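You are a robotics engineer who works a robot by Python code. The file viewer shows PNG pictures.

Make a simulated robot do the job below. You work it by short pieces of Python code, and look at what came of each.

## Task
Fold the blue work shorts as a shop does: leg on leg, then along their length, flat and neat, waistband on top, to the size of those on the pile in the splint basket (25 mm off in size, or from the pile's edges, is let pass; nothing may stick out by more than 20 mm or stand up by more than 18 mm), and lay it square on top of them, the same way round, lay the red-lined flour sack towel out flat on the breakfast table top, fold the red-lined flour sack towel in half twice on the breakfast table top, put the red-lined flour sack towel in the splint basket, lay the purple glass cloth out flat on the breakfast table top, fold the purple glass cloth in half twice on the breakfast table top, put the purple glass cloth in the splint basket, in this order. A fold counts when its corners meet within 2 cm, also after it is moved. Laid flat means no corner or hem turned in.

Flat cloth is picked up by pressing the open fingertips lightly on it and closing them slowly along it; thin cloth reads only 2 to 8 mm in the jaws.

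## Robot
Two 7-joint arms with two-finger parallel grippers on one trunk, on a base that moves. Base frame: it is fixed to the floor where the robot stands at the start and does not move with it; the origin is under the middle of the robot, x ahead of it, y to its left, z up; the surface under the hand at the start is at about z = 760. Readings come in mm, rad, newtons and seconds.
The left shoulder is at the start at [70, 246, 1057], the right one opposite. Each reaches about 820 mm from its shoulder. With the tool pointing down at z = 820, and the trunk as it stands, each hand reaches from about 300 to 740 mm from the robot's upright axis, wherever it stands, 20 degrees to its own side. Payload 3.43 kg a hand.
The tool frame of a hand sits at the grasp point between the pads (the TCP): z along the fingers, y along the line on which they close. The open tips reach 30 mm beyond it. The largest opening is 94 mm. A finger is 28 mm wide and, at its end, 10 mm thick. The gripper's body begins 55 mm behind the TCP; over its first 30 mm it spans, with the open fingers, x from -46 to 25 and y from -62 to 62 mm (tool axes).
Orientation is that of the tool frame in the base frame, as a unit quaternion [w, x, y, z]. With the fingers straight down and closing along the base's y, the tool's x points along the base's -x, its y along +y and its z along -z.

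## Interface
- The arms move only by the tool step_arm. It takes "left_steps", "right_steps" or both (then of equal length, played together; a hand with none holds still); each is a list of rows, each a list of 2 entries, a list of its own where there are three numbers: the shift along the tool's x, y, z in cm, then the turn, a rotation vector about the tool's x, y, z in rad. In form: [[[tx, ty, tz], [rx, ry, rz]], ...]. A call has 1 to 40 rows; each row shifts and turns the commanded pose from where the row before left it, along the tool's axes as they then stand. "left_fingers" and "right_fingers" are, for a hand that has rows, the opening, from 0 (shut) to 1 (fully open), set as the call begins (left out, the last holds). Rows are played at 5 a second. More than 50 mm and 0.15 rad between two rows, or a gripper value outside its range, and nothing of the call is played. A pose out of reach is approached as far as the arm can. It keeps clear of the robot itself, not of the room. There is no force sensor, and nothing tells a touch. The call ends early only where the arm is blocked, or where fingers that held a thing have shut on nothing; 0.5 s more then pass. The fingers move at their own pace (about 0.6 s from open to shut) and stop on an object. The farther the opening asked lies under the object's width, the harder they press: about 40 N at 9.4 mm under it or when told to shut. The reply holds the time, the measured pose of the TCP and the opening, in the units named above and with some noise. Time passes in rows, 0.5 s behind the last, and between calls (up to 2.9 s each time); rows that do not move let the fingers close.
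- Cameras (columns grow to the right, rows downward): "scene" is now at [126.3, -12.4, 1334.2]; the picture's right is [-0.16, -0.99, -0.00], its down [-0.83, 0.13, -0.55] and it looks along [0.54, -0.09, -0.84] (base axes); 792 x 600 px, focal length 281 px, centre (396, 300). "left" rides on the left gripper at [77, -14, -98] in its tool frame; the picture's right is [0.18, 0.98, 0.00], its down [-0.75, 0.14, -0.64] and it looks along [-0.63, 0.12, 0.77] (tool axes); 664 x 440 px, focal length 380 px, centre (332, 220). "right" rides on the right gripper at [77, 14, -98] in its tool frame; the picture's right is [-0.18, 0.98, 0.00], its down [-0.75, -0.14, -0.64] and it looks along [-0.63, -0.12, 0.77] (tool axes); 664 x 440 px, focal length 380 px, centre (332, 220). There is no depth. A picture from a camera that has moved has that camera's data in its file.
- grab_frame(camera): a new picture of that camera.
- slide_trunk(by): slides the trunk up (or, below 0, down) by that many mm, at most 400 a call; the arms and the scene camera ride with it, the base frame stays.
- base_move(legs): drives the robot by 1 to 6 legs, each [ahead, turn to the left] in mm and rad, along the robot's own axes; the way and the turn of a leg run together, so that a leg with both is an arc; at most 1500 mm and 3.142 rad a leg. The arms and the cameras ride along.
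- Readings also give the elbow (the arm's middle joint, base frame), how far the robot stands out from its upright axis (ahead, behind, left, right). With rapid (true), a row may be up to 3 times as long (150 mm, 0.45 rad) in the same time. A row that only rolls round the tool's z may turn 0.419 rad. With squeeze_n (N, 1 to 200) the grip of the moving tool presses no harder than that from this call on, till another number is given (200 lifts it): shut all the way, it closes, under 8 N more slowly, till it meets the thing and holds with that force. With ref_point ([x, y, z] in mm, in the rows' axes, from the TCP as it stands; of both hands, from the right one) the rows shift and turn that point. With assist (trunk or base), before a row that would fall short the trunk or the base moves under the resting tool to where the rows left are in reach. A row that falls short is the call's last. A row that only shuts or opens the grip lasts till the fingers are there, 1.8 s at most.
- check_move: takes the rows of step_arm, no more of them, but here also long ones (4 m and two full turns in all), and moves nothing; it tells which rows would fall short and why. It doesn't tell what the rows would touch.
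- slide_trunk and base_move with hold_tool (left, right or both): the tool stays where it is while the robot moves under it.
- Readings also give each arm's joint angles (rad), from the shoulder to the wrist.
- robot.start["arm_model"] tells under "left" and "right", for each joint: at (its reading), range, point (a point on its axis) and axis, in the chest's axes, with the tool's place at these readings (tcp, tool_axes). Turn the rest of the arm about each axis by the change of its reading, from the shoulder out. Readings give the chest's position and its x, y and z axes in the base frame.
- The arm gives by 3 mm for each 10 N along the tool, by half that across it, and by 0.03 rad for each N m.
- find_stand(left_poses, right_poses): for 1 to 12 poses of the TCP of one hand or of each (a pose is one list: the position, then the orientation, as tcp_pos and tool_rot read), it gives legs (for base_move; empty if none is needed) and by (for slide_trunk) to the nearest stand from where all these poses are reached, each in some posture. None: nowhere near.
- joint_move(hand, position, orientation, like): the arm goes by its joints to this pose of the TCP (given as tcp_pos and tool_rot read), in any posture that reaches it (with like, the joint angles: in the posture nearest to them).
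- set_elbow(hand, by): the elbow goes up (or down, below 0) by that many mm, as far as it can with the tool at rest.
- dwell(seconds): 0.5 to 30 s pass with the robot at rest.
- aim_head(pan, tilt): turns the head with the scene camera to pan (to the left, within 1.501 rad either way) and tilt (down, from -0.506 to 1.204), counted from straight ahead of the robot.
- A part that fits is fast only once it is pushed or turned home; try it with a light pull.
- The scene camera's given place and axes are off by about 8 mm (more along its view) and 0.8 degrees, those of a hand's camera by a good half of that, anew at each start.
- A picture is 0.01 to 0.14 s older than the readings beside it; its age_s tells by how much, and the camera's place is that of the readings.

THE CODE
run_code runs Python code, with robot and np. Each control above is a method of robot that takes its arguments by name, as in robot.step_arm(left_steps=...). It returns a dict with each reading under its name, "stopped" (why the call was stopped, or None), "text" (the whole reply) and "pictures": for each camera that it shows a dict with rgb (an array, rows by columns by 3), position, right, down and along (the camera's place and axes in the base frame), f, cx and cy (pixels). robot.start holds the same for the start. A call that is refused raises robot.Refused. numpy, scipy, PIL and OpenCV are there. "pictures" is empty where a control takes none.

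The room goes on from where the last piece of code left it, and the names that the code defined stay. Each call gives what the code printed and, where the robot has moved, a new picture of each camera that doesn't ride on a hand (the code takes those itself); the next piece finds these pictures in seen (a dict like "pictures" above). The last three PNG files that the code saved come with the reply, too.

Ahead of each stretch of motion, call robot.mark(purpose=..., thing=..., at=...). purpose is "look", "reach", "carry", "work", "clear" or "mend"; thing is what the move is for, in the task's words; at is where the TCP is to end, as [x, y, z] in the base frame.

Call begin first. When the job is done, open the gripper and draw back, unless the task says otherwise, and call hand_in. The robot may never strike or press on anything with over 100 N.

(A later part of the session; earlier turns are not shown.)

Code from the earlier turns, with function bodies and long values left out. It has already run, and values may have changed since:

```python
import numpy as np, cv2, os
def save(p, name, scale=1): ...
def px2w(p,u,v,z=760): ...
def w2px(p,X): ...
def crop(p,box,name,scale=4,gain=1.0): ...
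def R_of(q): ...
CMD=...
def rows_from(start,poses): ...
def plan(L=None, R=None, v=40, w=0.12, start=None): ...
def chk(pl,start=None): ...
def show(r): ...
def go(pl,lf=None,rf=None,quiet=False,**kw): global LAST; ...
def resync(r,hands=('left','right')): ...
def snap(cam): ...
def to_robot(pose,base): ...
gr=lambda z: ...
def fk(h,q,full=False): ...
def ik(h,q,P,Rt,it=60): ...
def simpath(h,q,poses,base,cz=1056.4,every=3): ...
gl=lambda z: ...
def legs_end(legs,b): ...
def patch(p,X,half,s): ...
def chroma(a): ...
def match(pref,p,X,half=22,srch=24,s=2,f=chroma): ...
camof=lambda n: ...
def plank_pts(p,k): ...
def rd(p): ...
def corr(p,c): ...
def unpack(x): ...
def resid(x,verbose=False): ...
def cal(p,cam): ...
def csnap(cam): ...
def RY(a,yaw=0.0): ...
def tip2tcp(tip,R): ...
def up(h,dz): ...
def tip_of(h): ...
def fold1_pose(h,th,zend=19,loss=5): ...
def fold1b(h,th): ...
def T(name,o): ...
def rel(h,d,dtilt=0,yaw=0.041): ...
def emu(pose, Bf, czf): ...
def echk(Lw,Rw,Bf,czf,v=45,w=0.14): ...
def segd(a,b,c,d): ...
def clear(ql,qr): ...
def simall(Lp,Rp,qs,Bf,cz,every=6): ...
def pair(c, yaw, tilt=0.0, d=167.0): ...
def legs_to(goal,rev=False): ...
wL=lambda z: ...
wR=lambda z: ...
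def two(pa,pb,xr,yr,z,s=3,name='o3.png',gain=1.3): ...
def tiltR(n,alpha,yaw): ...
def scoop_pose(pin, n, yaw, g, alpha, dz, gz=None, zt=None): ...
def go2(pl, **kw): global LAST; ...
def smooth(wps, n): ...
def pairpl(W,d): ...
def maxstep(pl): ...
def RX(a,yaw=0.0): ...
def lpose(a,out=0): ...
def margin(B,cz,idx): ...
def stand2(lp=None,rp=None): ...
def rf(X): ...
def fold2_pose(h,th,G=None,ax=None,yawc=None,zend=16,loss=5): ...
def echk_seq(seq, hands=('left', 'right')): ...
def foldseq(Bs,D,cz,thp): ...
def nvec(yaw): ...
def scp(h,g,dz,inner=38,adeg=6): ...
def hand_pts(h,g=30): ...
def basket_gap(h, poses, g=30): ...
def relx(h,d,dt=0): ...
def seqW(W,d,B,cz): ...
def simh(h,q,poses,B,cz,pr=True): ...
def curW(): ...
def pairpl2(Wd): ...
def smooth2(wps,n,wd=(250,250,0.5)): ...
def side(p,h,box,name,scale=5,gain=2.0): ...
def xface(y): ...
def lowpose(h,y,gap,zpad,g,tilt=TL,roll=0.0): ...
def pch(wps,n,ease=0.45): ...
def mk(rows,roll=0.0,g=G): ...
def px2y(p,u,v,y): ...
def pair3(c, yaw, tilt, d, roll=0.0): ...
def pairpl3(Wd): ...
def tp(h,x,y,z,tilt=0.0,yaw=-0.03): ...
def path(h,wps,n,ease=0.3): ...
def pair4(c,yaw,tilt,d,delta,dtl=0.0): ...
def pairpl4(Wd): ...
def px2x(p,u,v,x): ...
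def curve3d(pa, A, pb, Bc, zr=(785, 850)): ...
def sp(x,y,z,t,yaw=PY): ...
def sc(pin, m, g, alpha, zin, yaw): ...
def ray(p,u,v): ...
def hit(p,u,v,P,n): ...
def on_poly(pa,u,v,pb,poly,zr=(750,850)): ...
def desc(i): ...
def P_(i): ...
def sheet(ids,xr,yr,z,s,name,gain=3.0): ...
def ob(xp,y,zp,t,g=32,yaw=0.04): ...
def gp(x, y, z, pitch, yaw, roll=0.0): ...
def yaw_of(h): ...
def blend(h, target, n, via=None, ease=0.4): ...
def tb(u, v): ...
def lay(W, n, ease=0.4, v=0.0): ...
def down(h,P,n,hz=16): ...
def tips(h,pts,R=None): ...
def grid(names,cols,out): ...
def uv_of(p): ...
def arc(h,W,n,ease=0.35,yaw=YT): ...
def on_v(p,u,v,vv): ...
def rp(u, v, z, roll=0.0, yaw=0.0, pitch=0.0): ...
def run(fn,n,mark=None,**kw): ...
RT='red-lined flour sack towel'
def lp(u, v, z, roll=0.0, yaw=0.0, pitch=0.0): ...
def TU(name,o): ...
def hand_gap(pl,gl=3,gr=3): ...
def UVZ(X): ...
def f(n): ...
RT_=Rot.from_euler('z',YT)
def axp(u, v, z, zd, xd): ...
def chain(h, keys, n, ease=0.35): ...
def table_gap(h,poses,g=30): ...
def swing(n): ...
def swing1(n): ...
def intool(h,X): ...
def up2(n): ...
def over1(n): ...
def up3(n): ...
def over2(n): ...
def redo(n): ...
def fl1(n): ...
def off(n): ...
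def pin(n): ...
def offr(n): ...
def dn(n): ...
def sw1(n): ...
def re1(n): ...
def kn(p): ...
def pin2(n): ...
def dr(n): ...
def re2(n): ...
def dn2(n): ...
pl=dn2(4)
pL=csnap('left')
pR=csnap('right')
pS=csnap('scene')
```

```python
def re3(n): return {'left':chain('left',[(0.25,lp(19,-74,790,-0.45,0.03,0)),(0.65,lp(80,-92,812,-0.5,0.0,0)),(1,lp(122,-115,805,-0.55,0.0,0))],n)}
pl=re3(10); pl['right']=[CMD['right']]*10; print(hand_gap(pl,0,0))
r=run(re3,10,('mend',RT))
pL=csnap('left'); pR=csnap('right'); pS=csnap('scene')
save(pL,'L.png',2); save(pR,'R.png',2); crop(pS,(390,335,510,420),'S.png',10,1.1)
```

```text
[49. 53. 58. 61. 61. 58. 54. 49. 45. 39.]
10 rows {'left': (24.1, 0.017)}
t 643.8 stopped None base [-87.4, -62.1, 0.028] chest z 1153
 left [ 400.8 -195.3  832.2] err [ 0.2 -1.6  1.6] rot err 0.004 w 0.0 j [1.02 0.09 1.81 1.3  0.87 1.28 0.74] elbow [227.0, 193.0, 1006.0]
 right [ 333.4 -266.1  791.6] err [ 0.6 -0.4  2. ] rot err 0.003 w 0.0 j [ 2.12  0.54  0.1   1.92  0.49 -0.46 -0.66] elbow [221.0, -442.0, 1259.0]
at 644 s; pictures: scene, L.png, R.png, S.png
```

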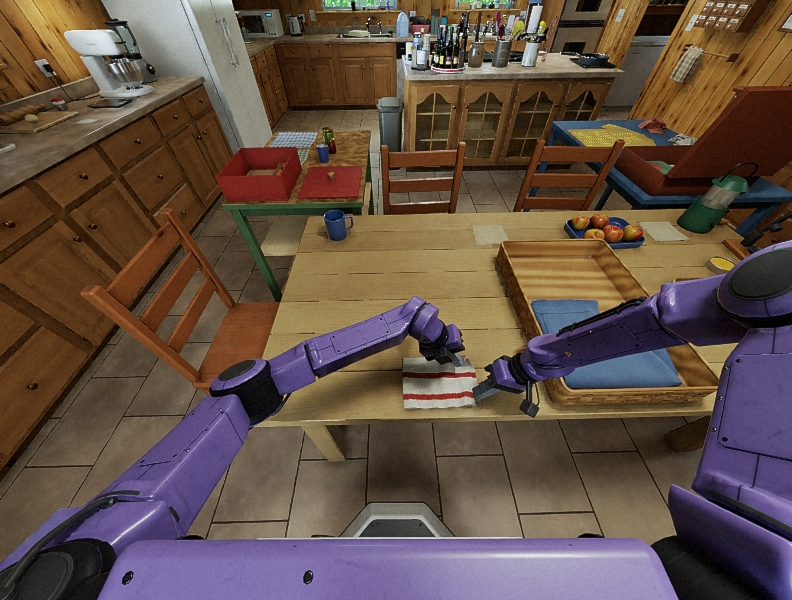

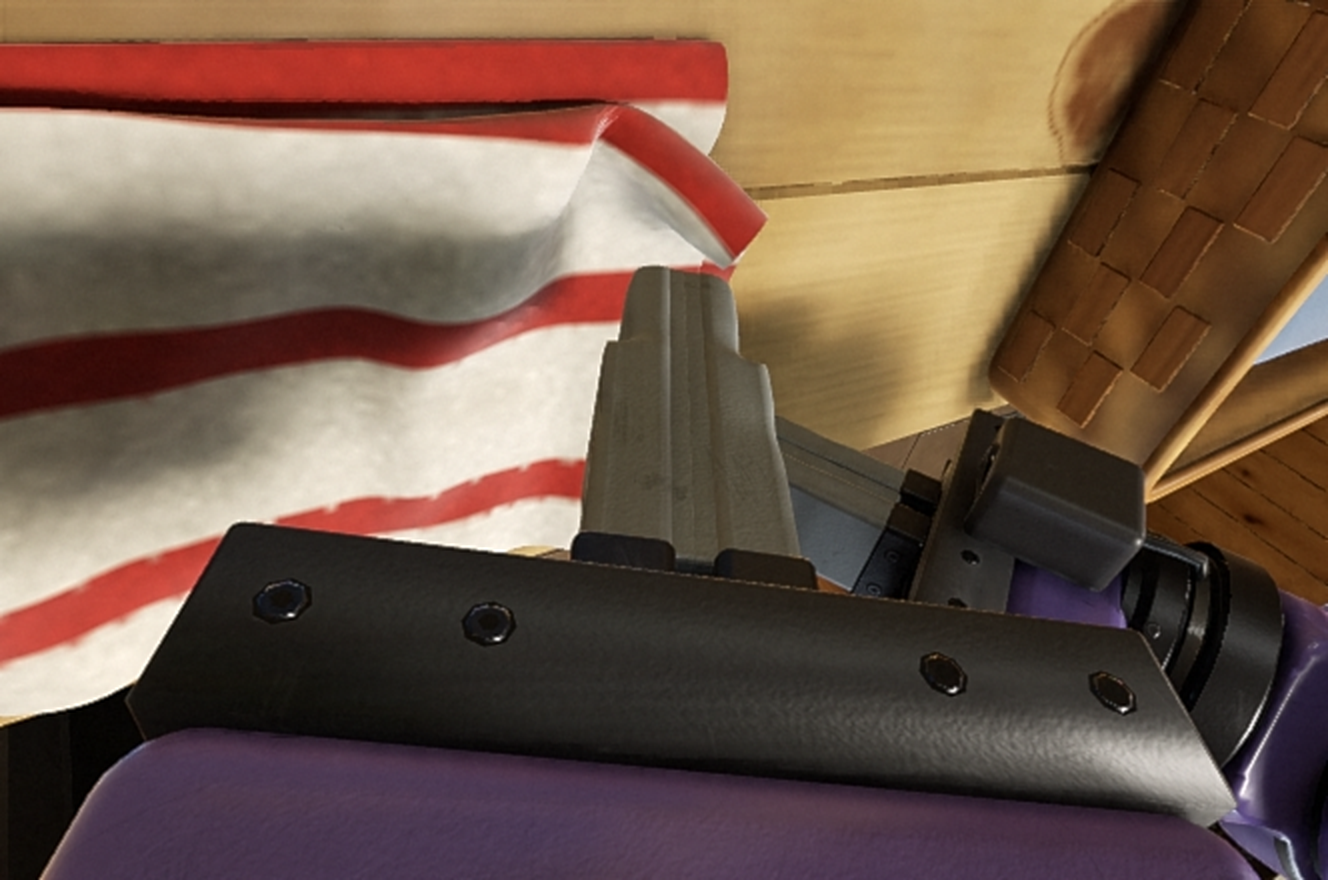

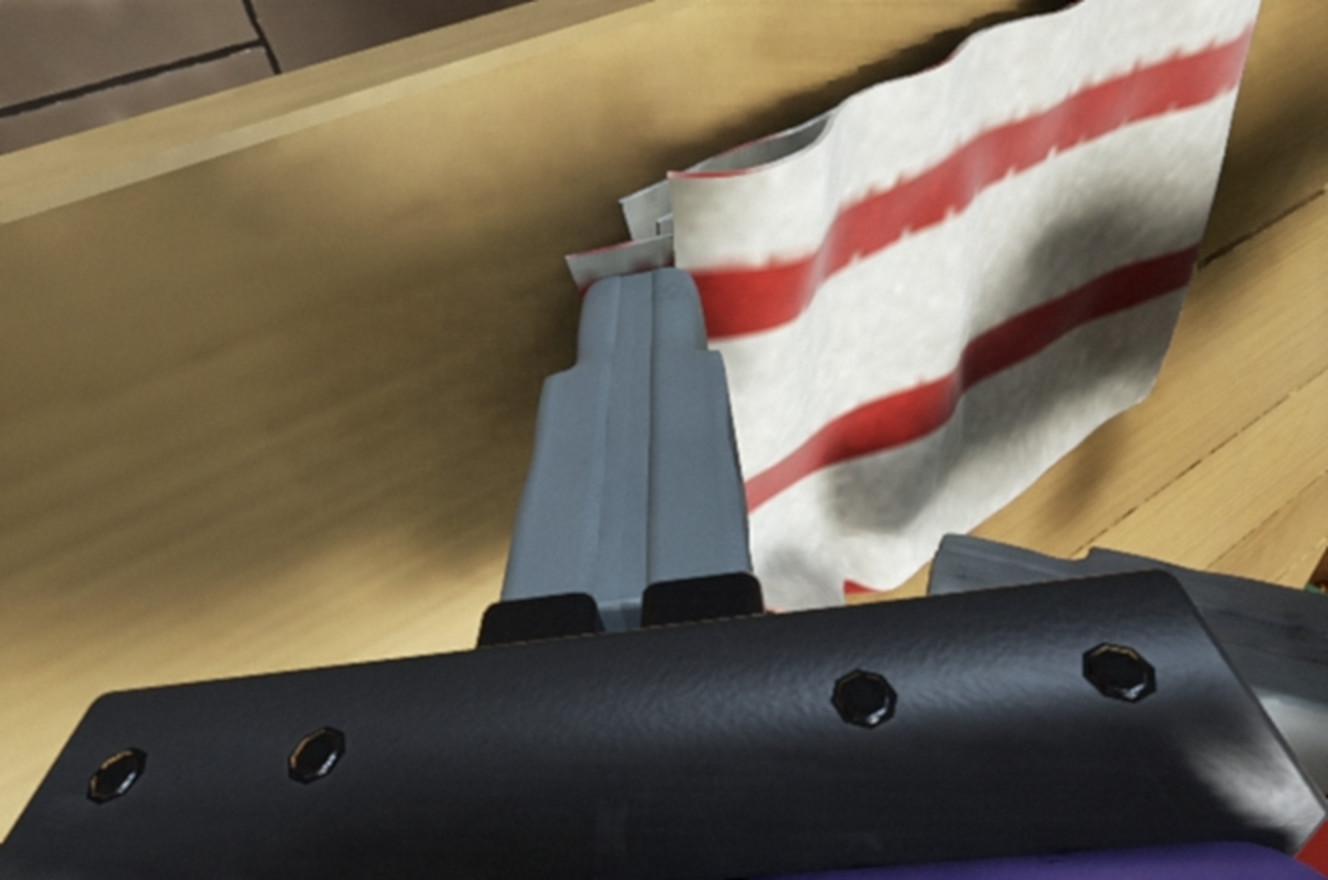

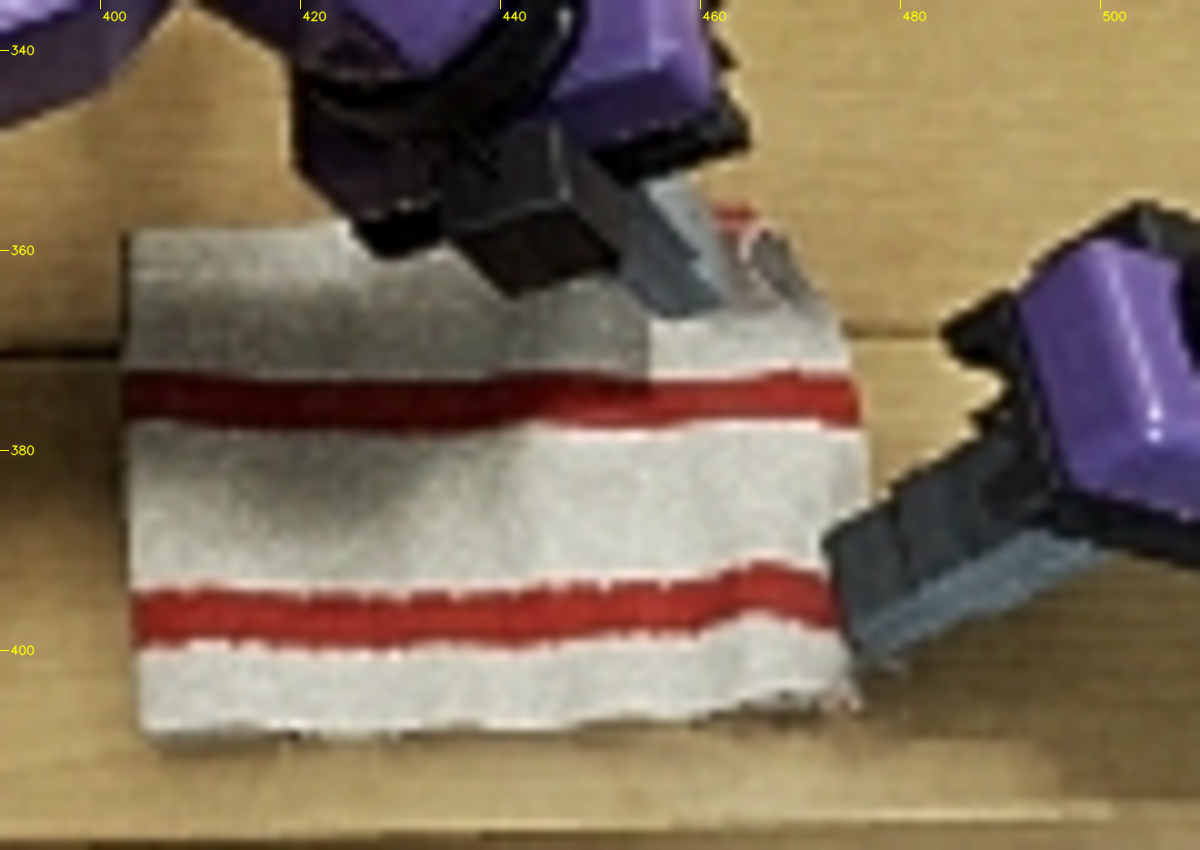

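```python
TU('rib end top',[(pL,368,131),(pS,464.3,359.5)])
TU('rib end out',[(pL,383,109),(pS,467.5,358)])
TU('kink',[(pL,303,70),(pR,423,293)])
for px in [(363,22),(363,50),(200,20),(0,22)]: print('lower rib',px,np.round(uv_of(px2w(pL,*px,762)),1))
for px in [(305,52),(200,57),(50,54)]: print('upper rib',px,np.round(uv_of(px2w(pL,*px,770)),1))
print('fold',np.round(uv_of(px2w(pS,402.5,358.5,768)),1),np.round(uv_of(px2w(pS,404,408,765)),1))
TU('B',[(pR,334,86.5),(pS,475.7,405.5)])
crop(pS,(450,345,490,412),'S.png',16,1.1)
```

```text
rib end top [ 133.1 -132.8  800.6] [0.7 0.7]
rib end out [ 139.9 -143.   795.6] [0.3 0.3]
kink [ 149.1 -113.6  774.7] [0.2 0.2]
lower rib (363, 22) [ 165.1 -148.8]
lower rib (363, 50) [ 152.9 -152.3]
lower rib (200, 20) [163.  -76.5]
lower rib (0, 22) [160.1 -19.5]
upper rib (305, 52) [ 154.7 -116.4]
upper rib (200, 57) [152.9 -73.7]
upper rib (50, 54) [154.  -29.5]
fold [157.6  28.6] [22.8 29.3]
B [  22.9 -145.7  770.5] [0.3 0.3]
at 644 s; pictures: S.png
```

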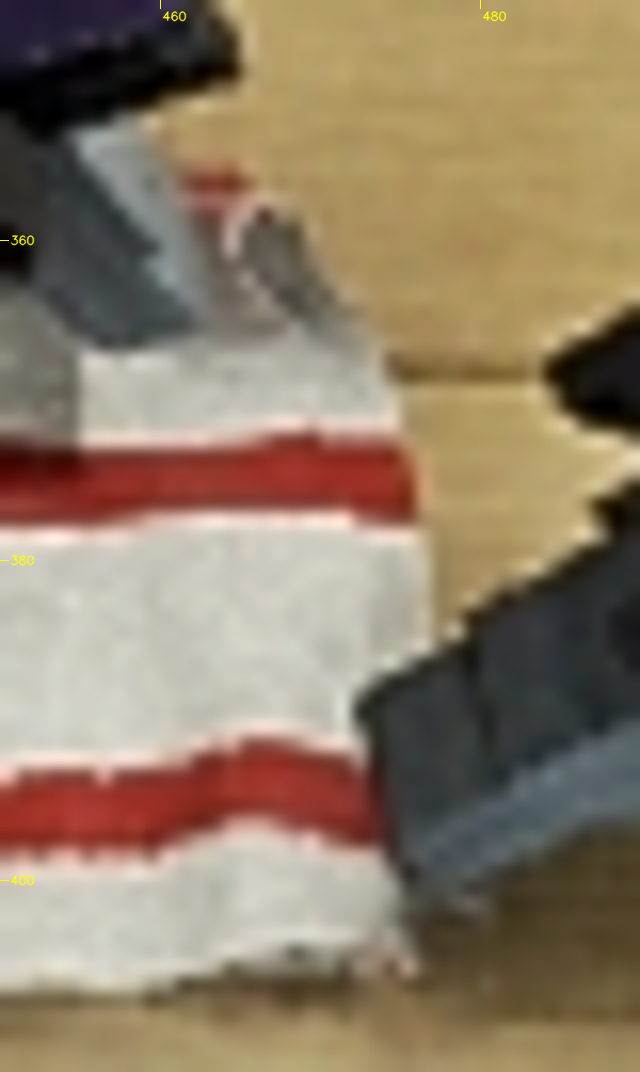

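```python
def ear(n): return {'left':chain('left',[(0.3,lp(120,-119,786,-0.42,0.2,0)),(0.6,lp(136,-137,779,-0.3,0.3,-0.05)),(0.82,lp(145,-146,770,-0.25,0.3,-0.05)),(1,lp(147,-148,763.0,-0.25,0.3,-0.05))],n)}
pl=ear(9); pl['right']=[CMD['right']]*9; print(hand_gap(pl,0,0), maxstep(pl))
print(robot.check_move(left_steps=rows_from(CMD['left'],pl['left']))['text'])
print(np.round((RT_.inv()*pl['left'][-1][1]).as_matrix().T,2))
```

```text
[31. 21. 13.  4.  9. 10. 14. 14. 15.] {'left': (np.float64(14.8), np.float64(0.093)), 'right': (np.float64(0.0), np.float64(0.0))}
left hand would fall short: row 8, 9 (row 8: the arm would meet the robot's body; short by 4.0 mm and 0.0 rad; the last pose is in reach with the trunk moved by -50.0 mm; with assist the robot looks for a place from which the rows are in reach)
[[ 0.95  0.27 -0.12]
 [ 0.3  -0.93  0.22]
 [-0.05 -0.25 -0.97]]
at 644 s; pictures: scene
```

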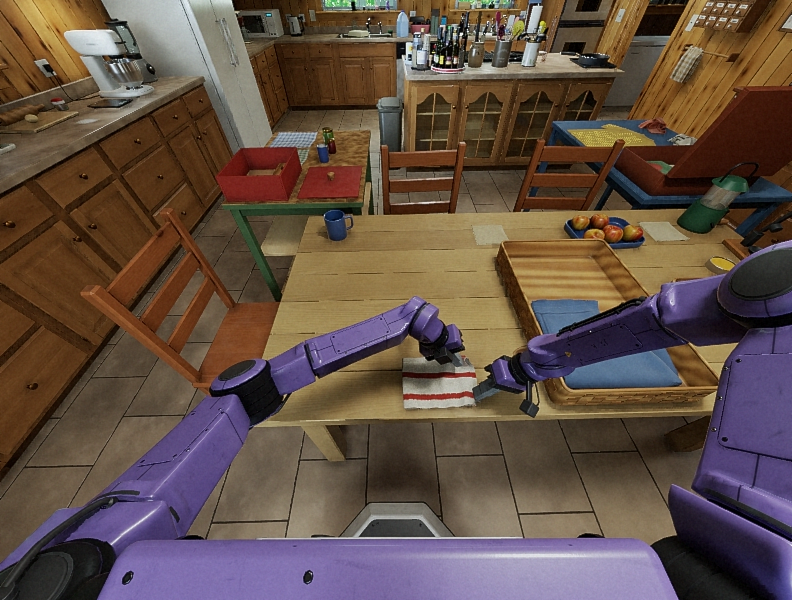

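```python
def ear(n): return {'left':chain('left',[(0.3,lp(120,-121,787,-0.58,0.05,0)),(0.6,lp(135,-139,781,-0.6,0.1,0)),(0.82,lp(144,-149,772,-0.58,0.1,0)),(1,lp(146,-152,765.0,-0.55,0.1,0))],n)}
pl=ear(9); pl['right']=[CMD['right']]*9; g=hand_gap(pl,0,0); print(g)
if g.min()>14:
    r=run(ear,9,('mend',RT))
    pL=csnap('left'); pR=csnap('right'); pS=csnap('scene')
    save(pL,'L.png',2); save(pR,'R.png',2); crop(pS,(390,335,510,420),'S.png',10,1.1)
```

```text
[35. 30. 26. 20. 10.  5.  7. 10. 11.]
at 644 s; pictures: none, as the robot has not moved
```

```python
for ro,pi,yw in [(-0.75,0,0.0),(-0.7,-0.12,0.0),(-0.8,-0.1,0.1)]:
    def ear(n): return {'left':chain('left',[(0.3,lp(120,-121,788,-0.65,yw/2,pi/2)),(0.6,lp(135,-139,782,ro,yw,pi)),(0.82,lp(144,-150,773,ro,yw,pi)),(1,lp(146,-153,765.8,ro,yw,pi))],n)}
    pl=ear(9); pl['right']=[CMD['right']]*9; print(ro,pi,hand_gap(pl,0,0),robot.check_move(left_steps=rows_from(CMD['left'],pl['left']))['text'][:90])
```

```text
-0.75 0 [37. 35. 34. 30. 27. 18. 10.  7.  5.] every row is in reach
-0.7 -0.12 [38. 36. 35. 32. 26. 20. 17. 17. 16.] every row is in reach
-0.8 -0.1 [37. 36. 35. 34. 32. 28. 24. 23. 22.] every row is in reach
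at 644 s; pictures: scene
```

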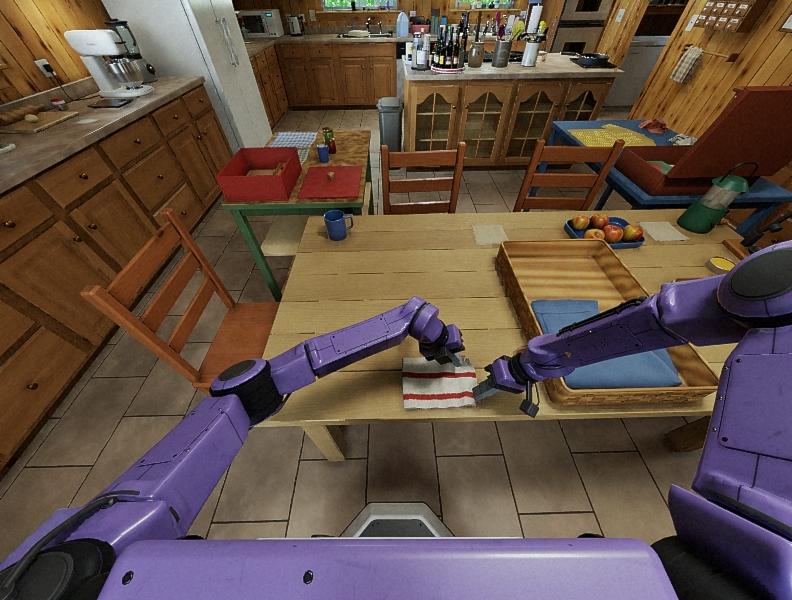

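```python
ro,pi,yw=-0.8,-0.1,0.1
def ear(n): return {'left':chain('left',[(0.3,lp(120,-121,789,-0.65,yw/2,pi/2)),(0.6,lp(135,-139,783,ro,yw,pi)),(0.82,lp(144,-150,774,ro,yw,pi)),(1,lp(146,-153,767.3,ro,yw,pi))],n)}
r=run(ear,9,('mend',RT))
pL=csnap('left'); pR=csnap('right'); pS=csnap('scene')
save(pL,'L.png',2); save(pR,'R.png',2); crop(pS,(390,335,510,420),'S.png',10,1.1)
```

```text
9 rows {'left': (12.5, 0.072)}
t 645.9 stopped None base [-87.4, -62.1, 0.028] chest z 1153
 left [ 428.6 -225.7  792.8] err [-0.5 -1.   4.7] rot err 0.008 w 0.0 j [ 0.9  -0.09  1.98  0.88  1.17  1.13  0.37] elbow [208.0, 143.0, 984.0]
 right [ 332.9 -265.7  791.6] err [ 0.1 -0.   2. ] rot err 0.005 w 0.0 j [ 2.12  0.54  0.1   1.92  0.49 -0.46 -0.66] elbow [222.0, -442.0, 1258.0]
at 646 s; pictures: scene, L.png, R.png, S.png
```

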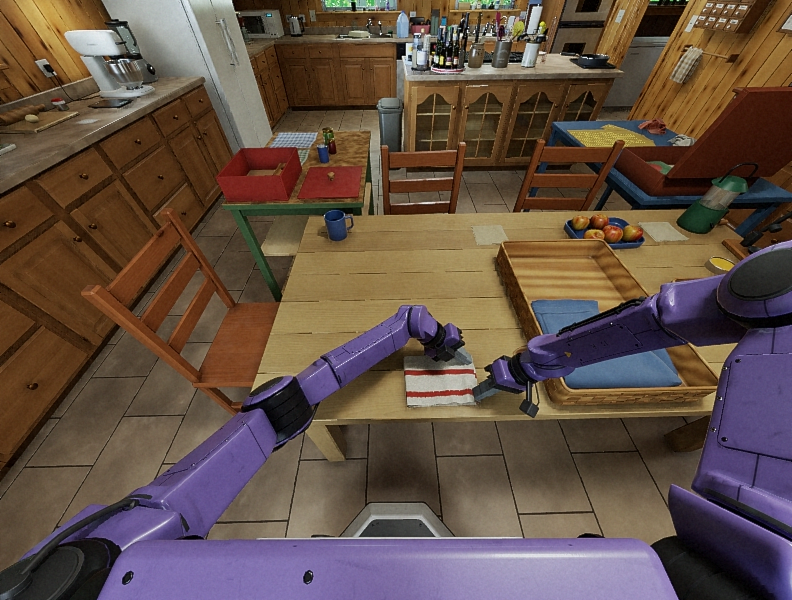

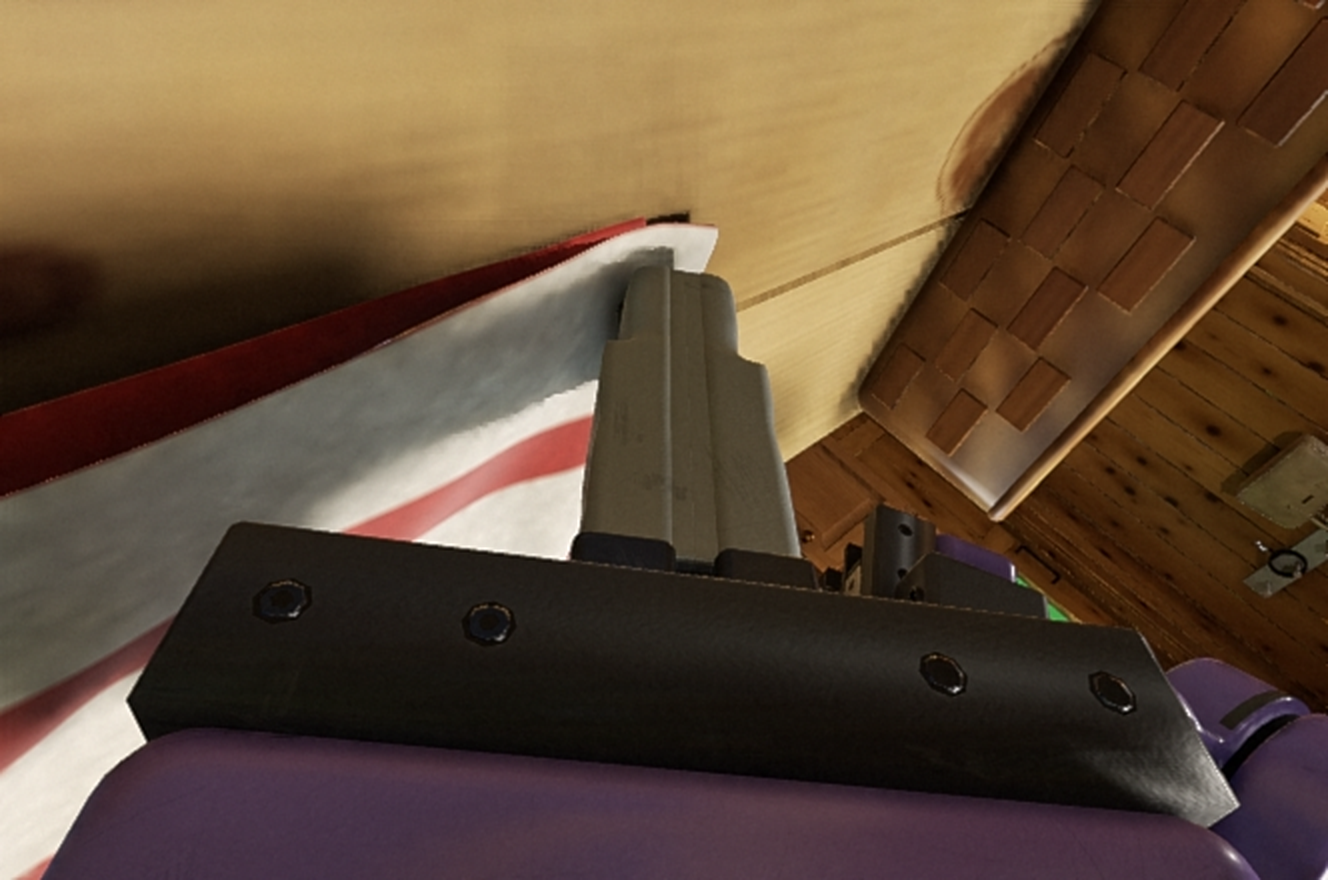

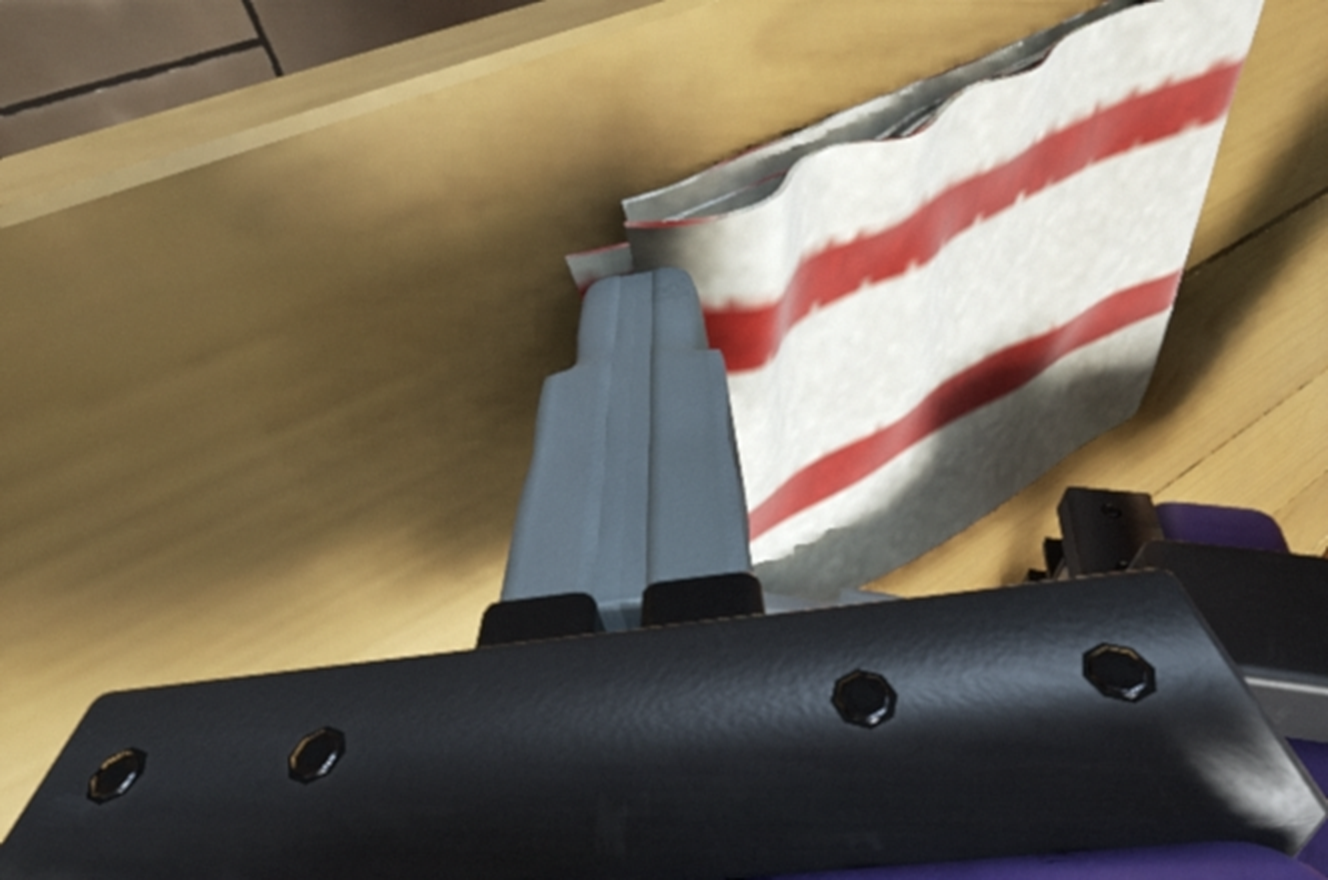

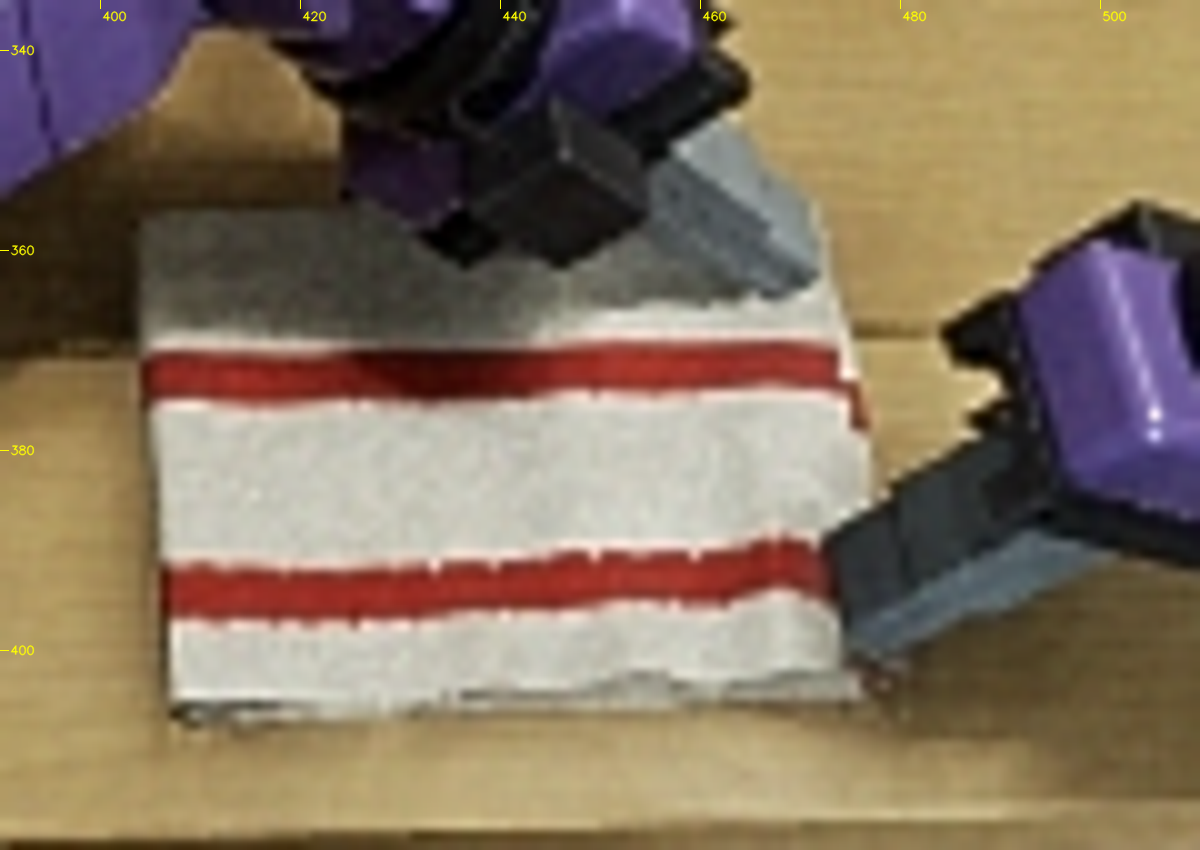

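```python
def lf_(n): return {'left':chain('left',[(0.4,lp(146,-150,785,-0.78,0.1,-0.1)),(1,lp(130,-118,812,-0.62,0.03,-0.03))],n),
                    'right':chain('right',[(0.4,rp(51,-160,780,0.55,0.02)),(1,rp(52,-176,798,0.5,0.02))],n)}
pl=lf_(6); print(hand_gap(pl,0,0))
r=run(lf_,6,('clear',RT))
pL=csnap('left'); pR=csnap('right'); pS=csnap('scene')
save(pL,'L.png',2); save(pR,'R.png',2); crop(pS,(390,335,510,420),'S.png',10,1.1)
```

```text
[23. 25. 26. 28. 36. 46.]
6 rows {'left': (14.9, 0.06), 'right': (8.1, 0.016)}
t 647.6 stopped None base [-87.4, -62.1, 0.028] chest z 1152
 left [ 410.  -195.3  837.4] err [ 0.4 -0.8  1. ] rot err 0.002 w 0.0 j [0.99 0.09 1.87 1.26 0.94 1.26 0.69] elbow [223.0, 194.0, 999.0]
 right [ 335.  -288.1  824.2] err [ 0.1 -0.3 -0.1] rot err 0.004 w 0.0 j [ 2.27  0.5   0.    1.98  0.48 -0.52 -0.6 ] elbow [206.0, -435.0, 1294.0]
at 648 s; pictures: scene, L.png, R.png, S.png
```

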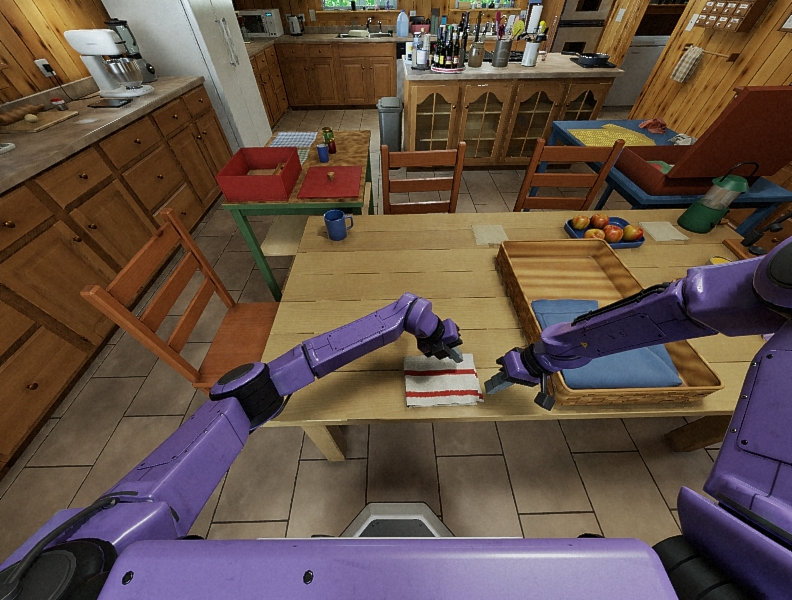

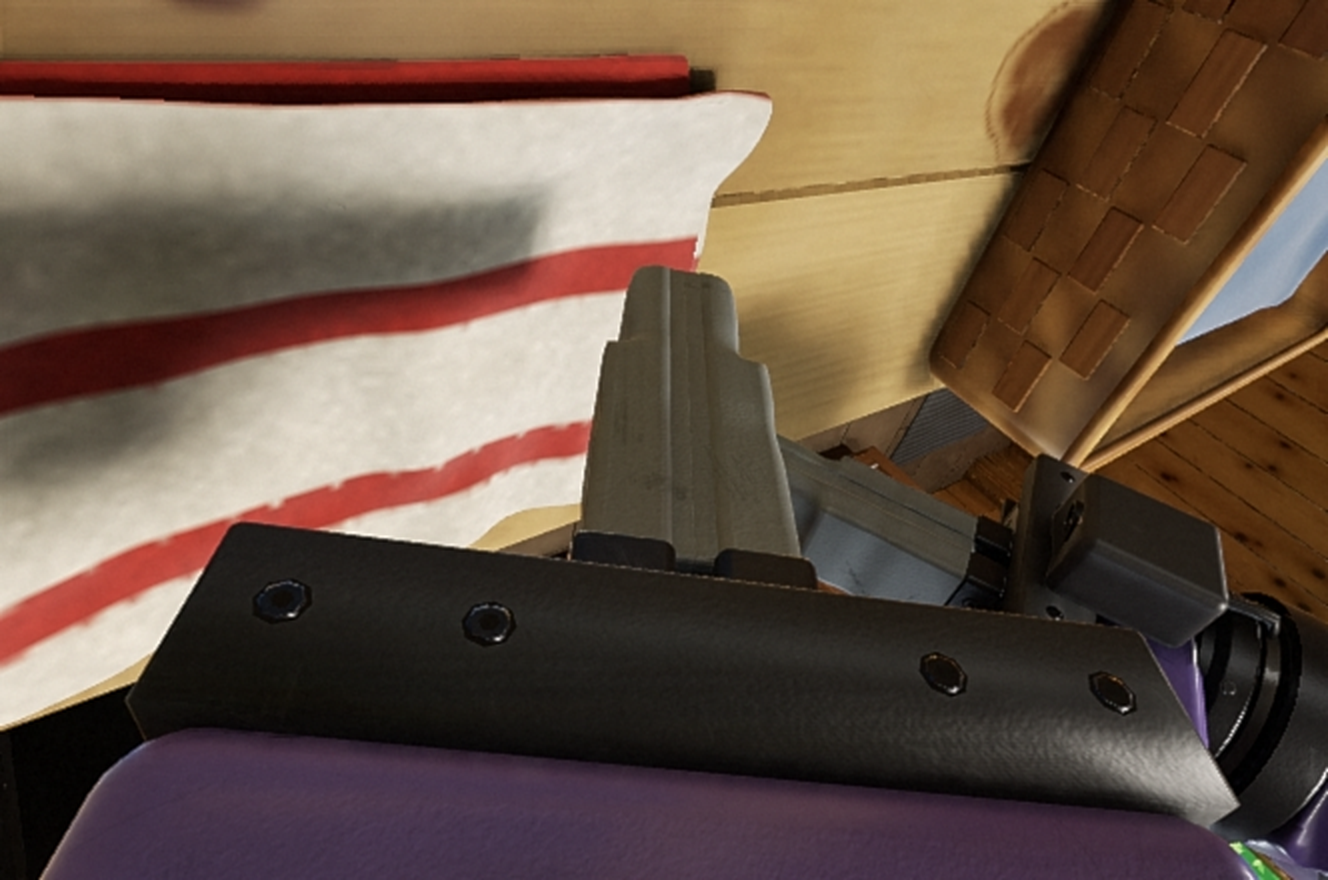

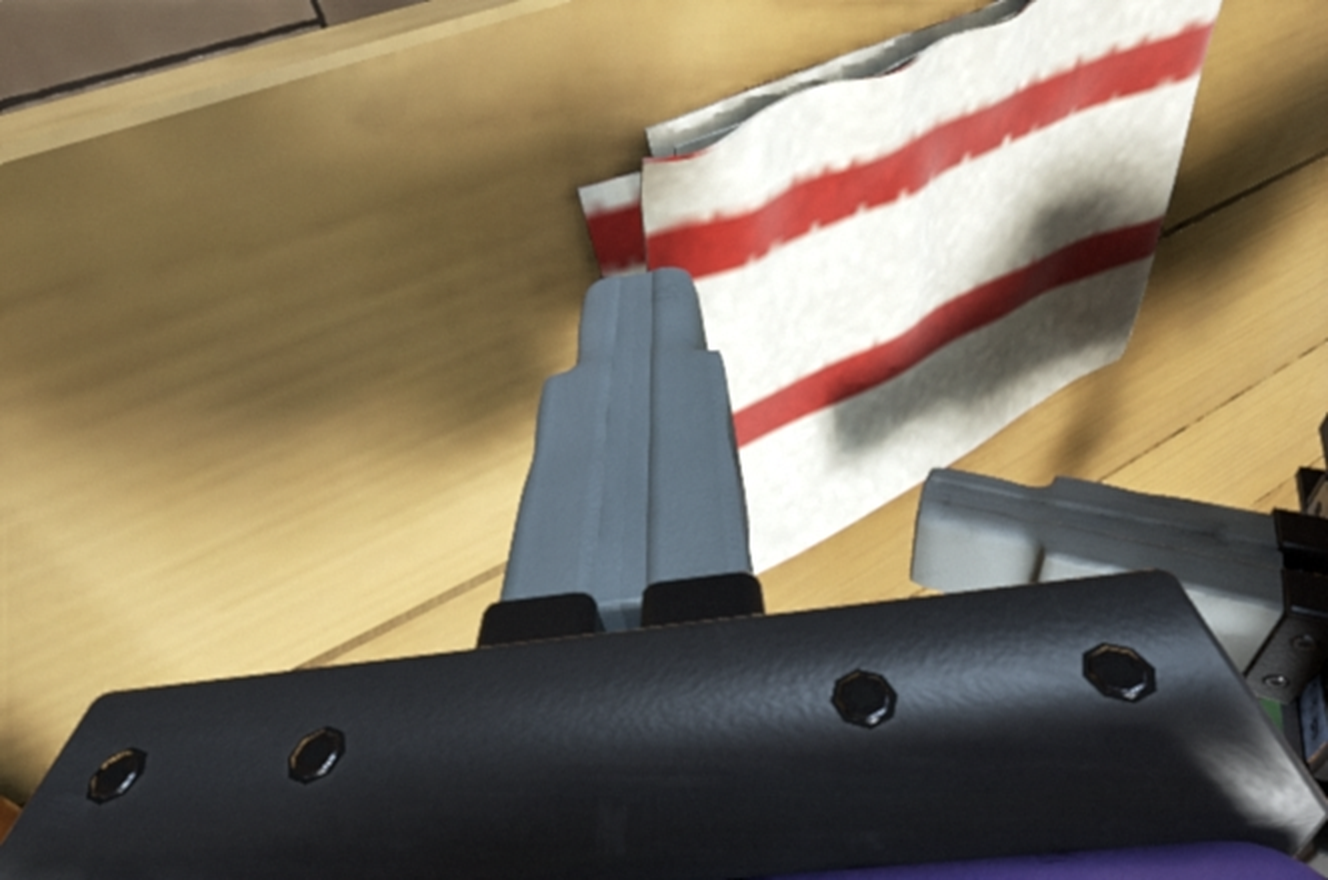

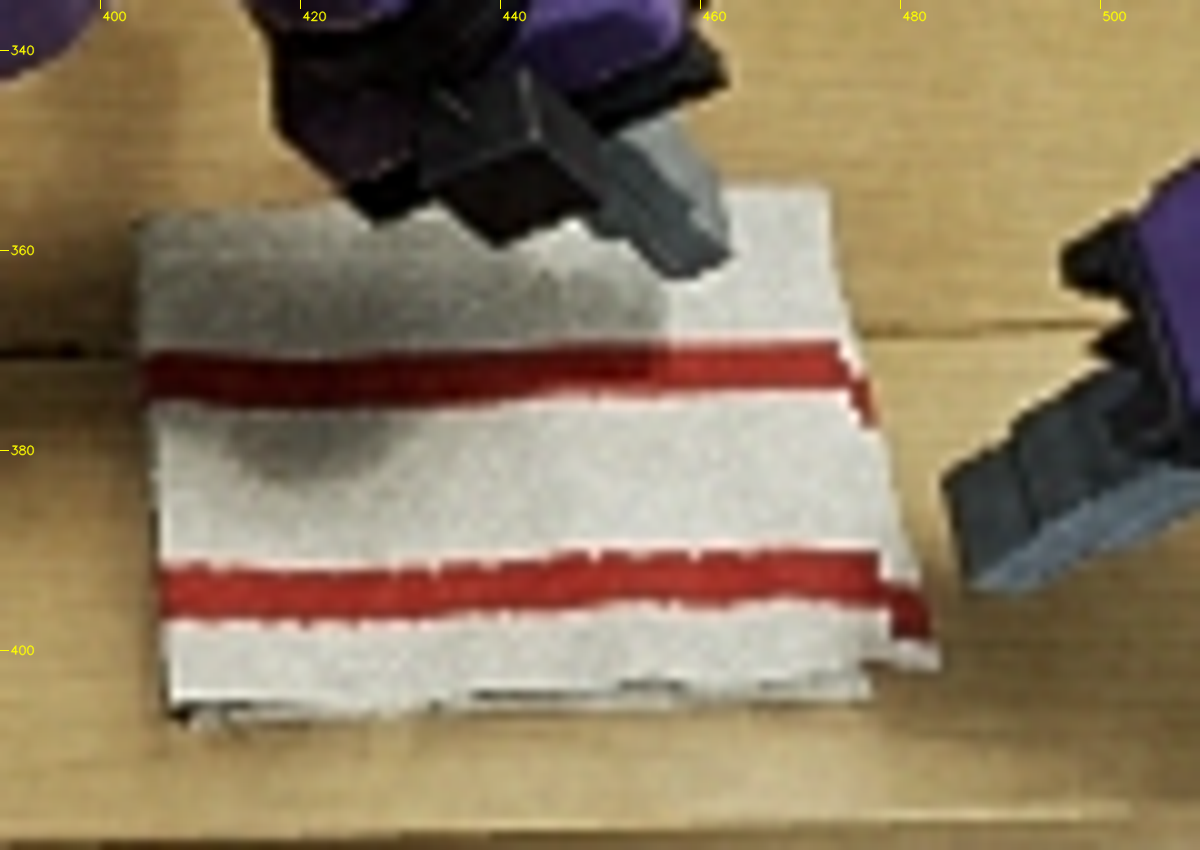

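```python
crop(pR,(270,30,420,150),'Rc.png',8,1.1)
Tc=TU('T',[(pR,289,94),(pS,484,402)])
Rb=px2w(pR,323,64.5,759.5); print('Rb',np.round(uv_of(Rb),1))
print('Rt',np.round(uv_of(px2w(pR,337,73,761)),1))
for z in (763,767,771): print('B',z,np.round(uv_of(px2w(pR,321,79,z)),1),np.round(w2px(pS,px2w(pR,321,79,z))[0],1))
TU('rib up',[(pL,385,48),(pS,472.7,353.7)])
print('rib low',np.round(uv_of(px2w(pL,343,28,761)),1), np.round(uv_of(px2w(pL,0,31,761)),1))
for px in [(350,47),(250,51),(100,51),(0,48)]: print('upper rib',px,[np.round(uv_of(px2w(pL,*px,z)),1) for z in (767,772)])
print('fold',np.round(uv_of(px2w(pS,404,357,768)),1),np.round(uv_of(px2w(pS,407,406,765)),1))
```

```text
T [  35.6 -170.8  760.9] [0.4 0.4]
Rb [  29.5 -152.1]
Rt [  34.4 -146.9]
B 763 [  33.8 -155.8] [478.3 402.3]
B 767 [  32.3 -157.6] [479.5 402.3]
B 771 [  30.8 -159.4] [480.7 402.3]
rib up [ 163.3 -164.8  776.2] [0.2 0.2]
rib low [ 166.5 -149.6] [163.  -24.1]
upper rib (350, 47) [array([ 160.2, -151.2]), array([ 162.2, -146.8])]
upper rib (250, 51) [array([ 158.9, -100.3]), array([160.9, -97.7])]
upper rib (100, 51) [array([159.4, -47.8]), array([161.4, -47.1])]
upper rib (0, 48) [array([160.5, -23. ]), array([162.5, -23.1])]
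fold [162.2  24.3] [27.6 21.7]
at 648 s; pictures: Rc.png
```

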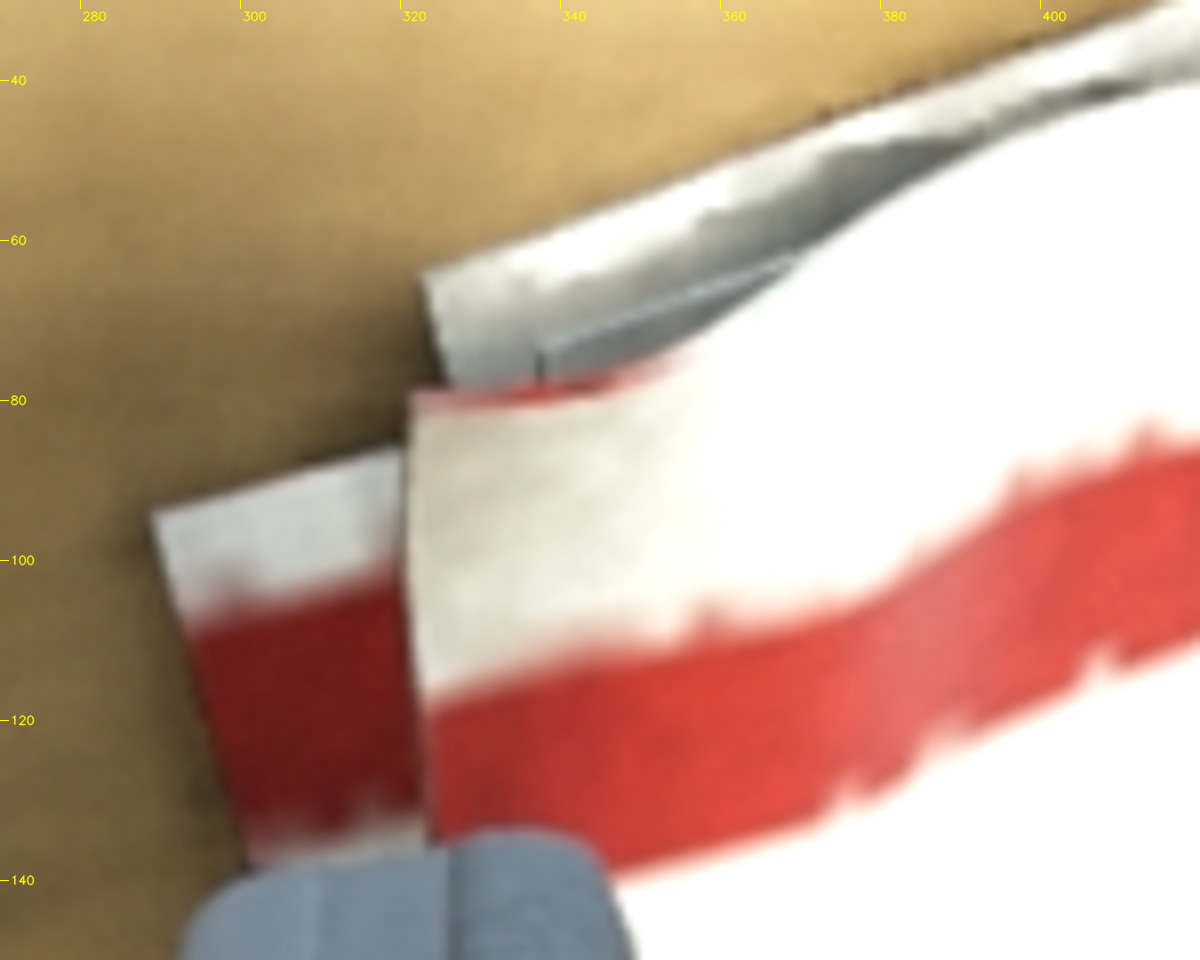

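```python
def re4(n): return {'left':chain('left',[(0.7,lp(143,-30,795,-0.12,0.0,0)),(1,lp(144,-22,776,0,0.0,0))],n),
                    'right':chain('right',[(0.55,rp(150,-160,808,0.4,0.02)),(0.8,rp(178,-126,792,0.33,0.02)),(1,rp(176,-118,774,0.3,0.02))],n)}
pl=re4(10); print(hand_gap(pl,0,0))
r=run(re4,10,('mend',RT))
pL=csnap('left'); pR=csnap('right'); pS=csnap('scene')
save(pL,'L.png',2); save(pR,'R.png',2)
```

```text
[51. 57. 61. 62. 59. 49. 25. 12.  5.  3.]
10 rows {'left': (14.6, 0.085), 'right': (26.0, 0.032)}
t 650.1 stopped None base [-87.4, -62.1, 0.028] chest z 1153
 left [ 420.  -116.2  807.1] err [ 0.9 -0.8  1.1] rot err 0.004 w 0.0 j [ 1.26 -0.    1.53  1.11  0.8   1.68  0.66] elbow [251.0, 167.0, 1062.0]
 right [ 455.8 -218.4  801.9] err [-0.   0.3 -0.8] rot err 0.004 w 0.0 j [ 2.03  0.04  0.08  1.49  0.56 -0.68 -0.19] elbow [262.0, -305.0, 1254.0]
at 650 s; pictures: scene, L.png, R.png
```

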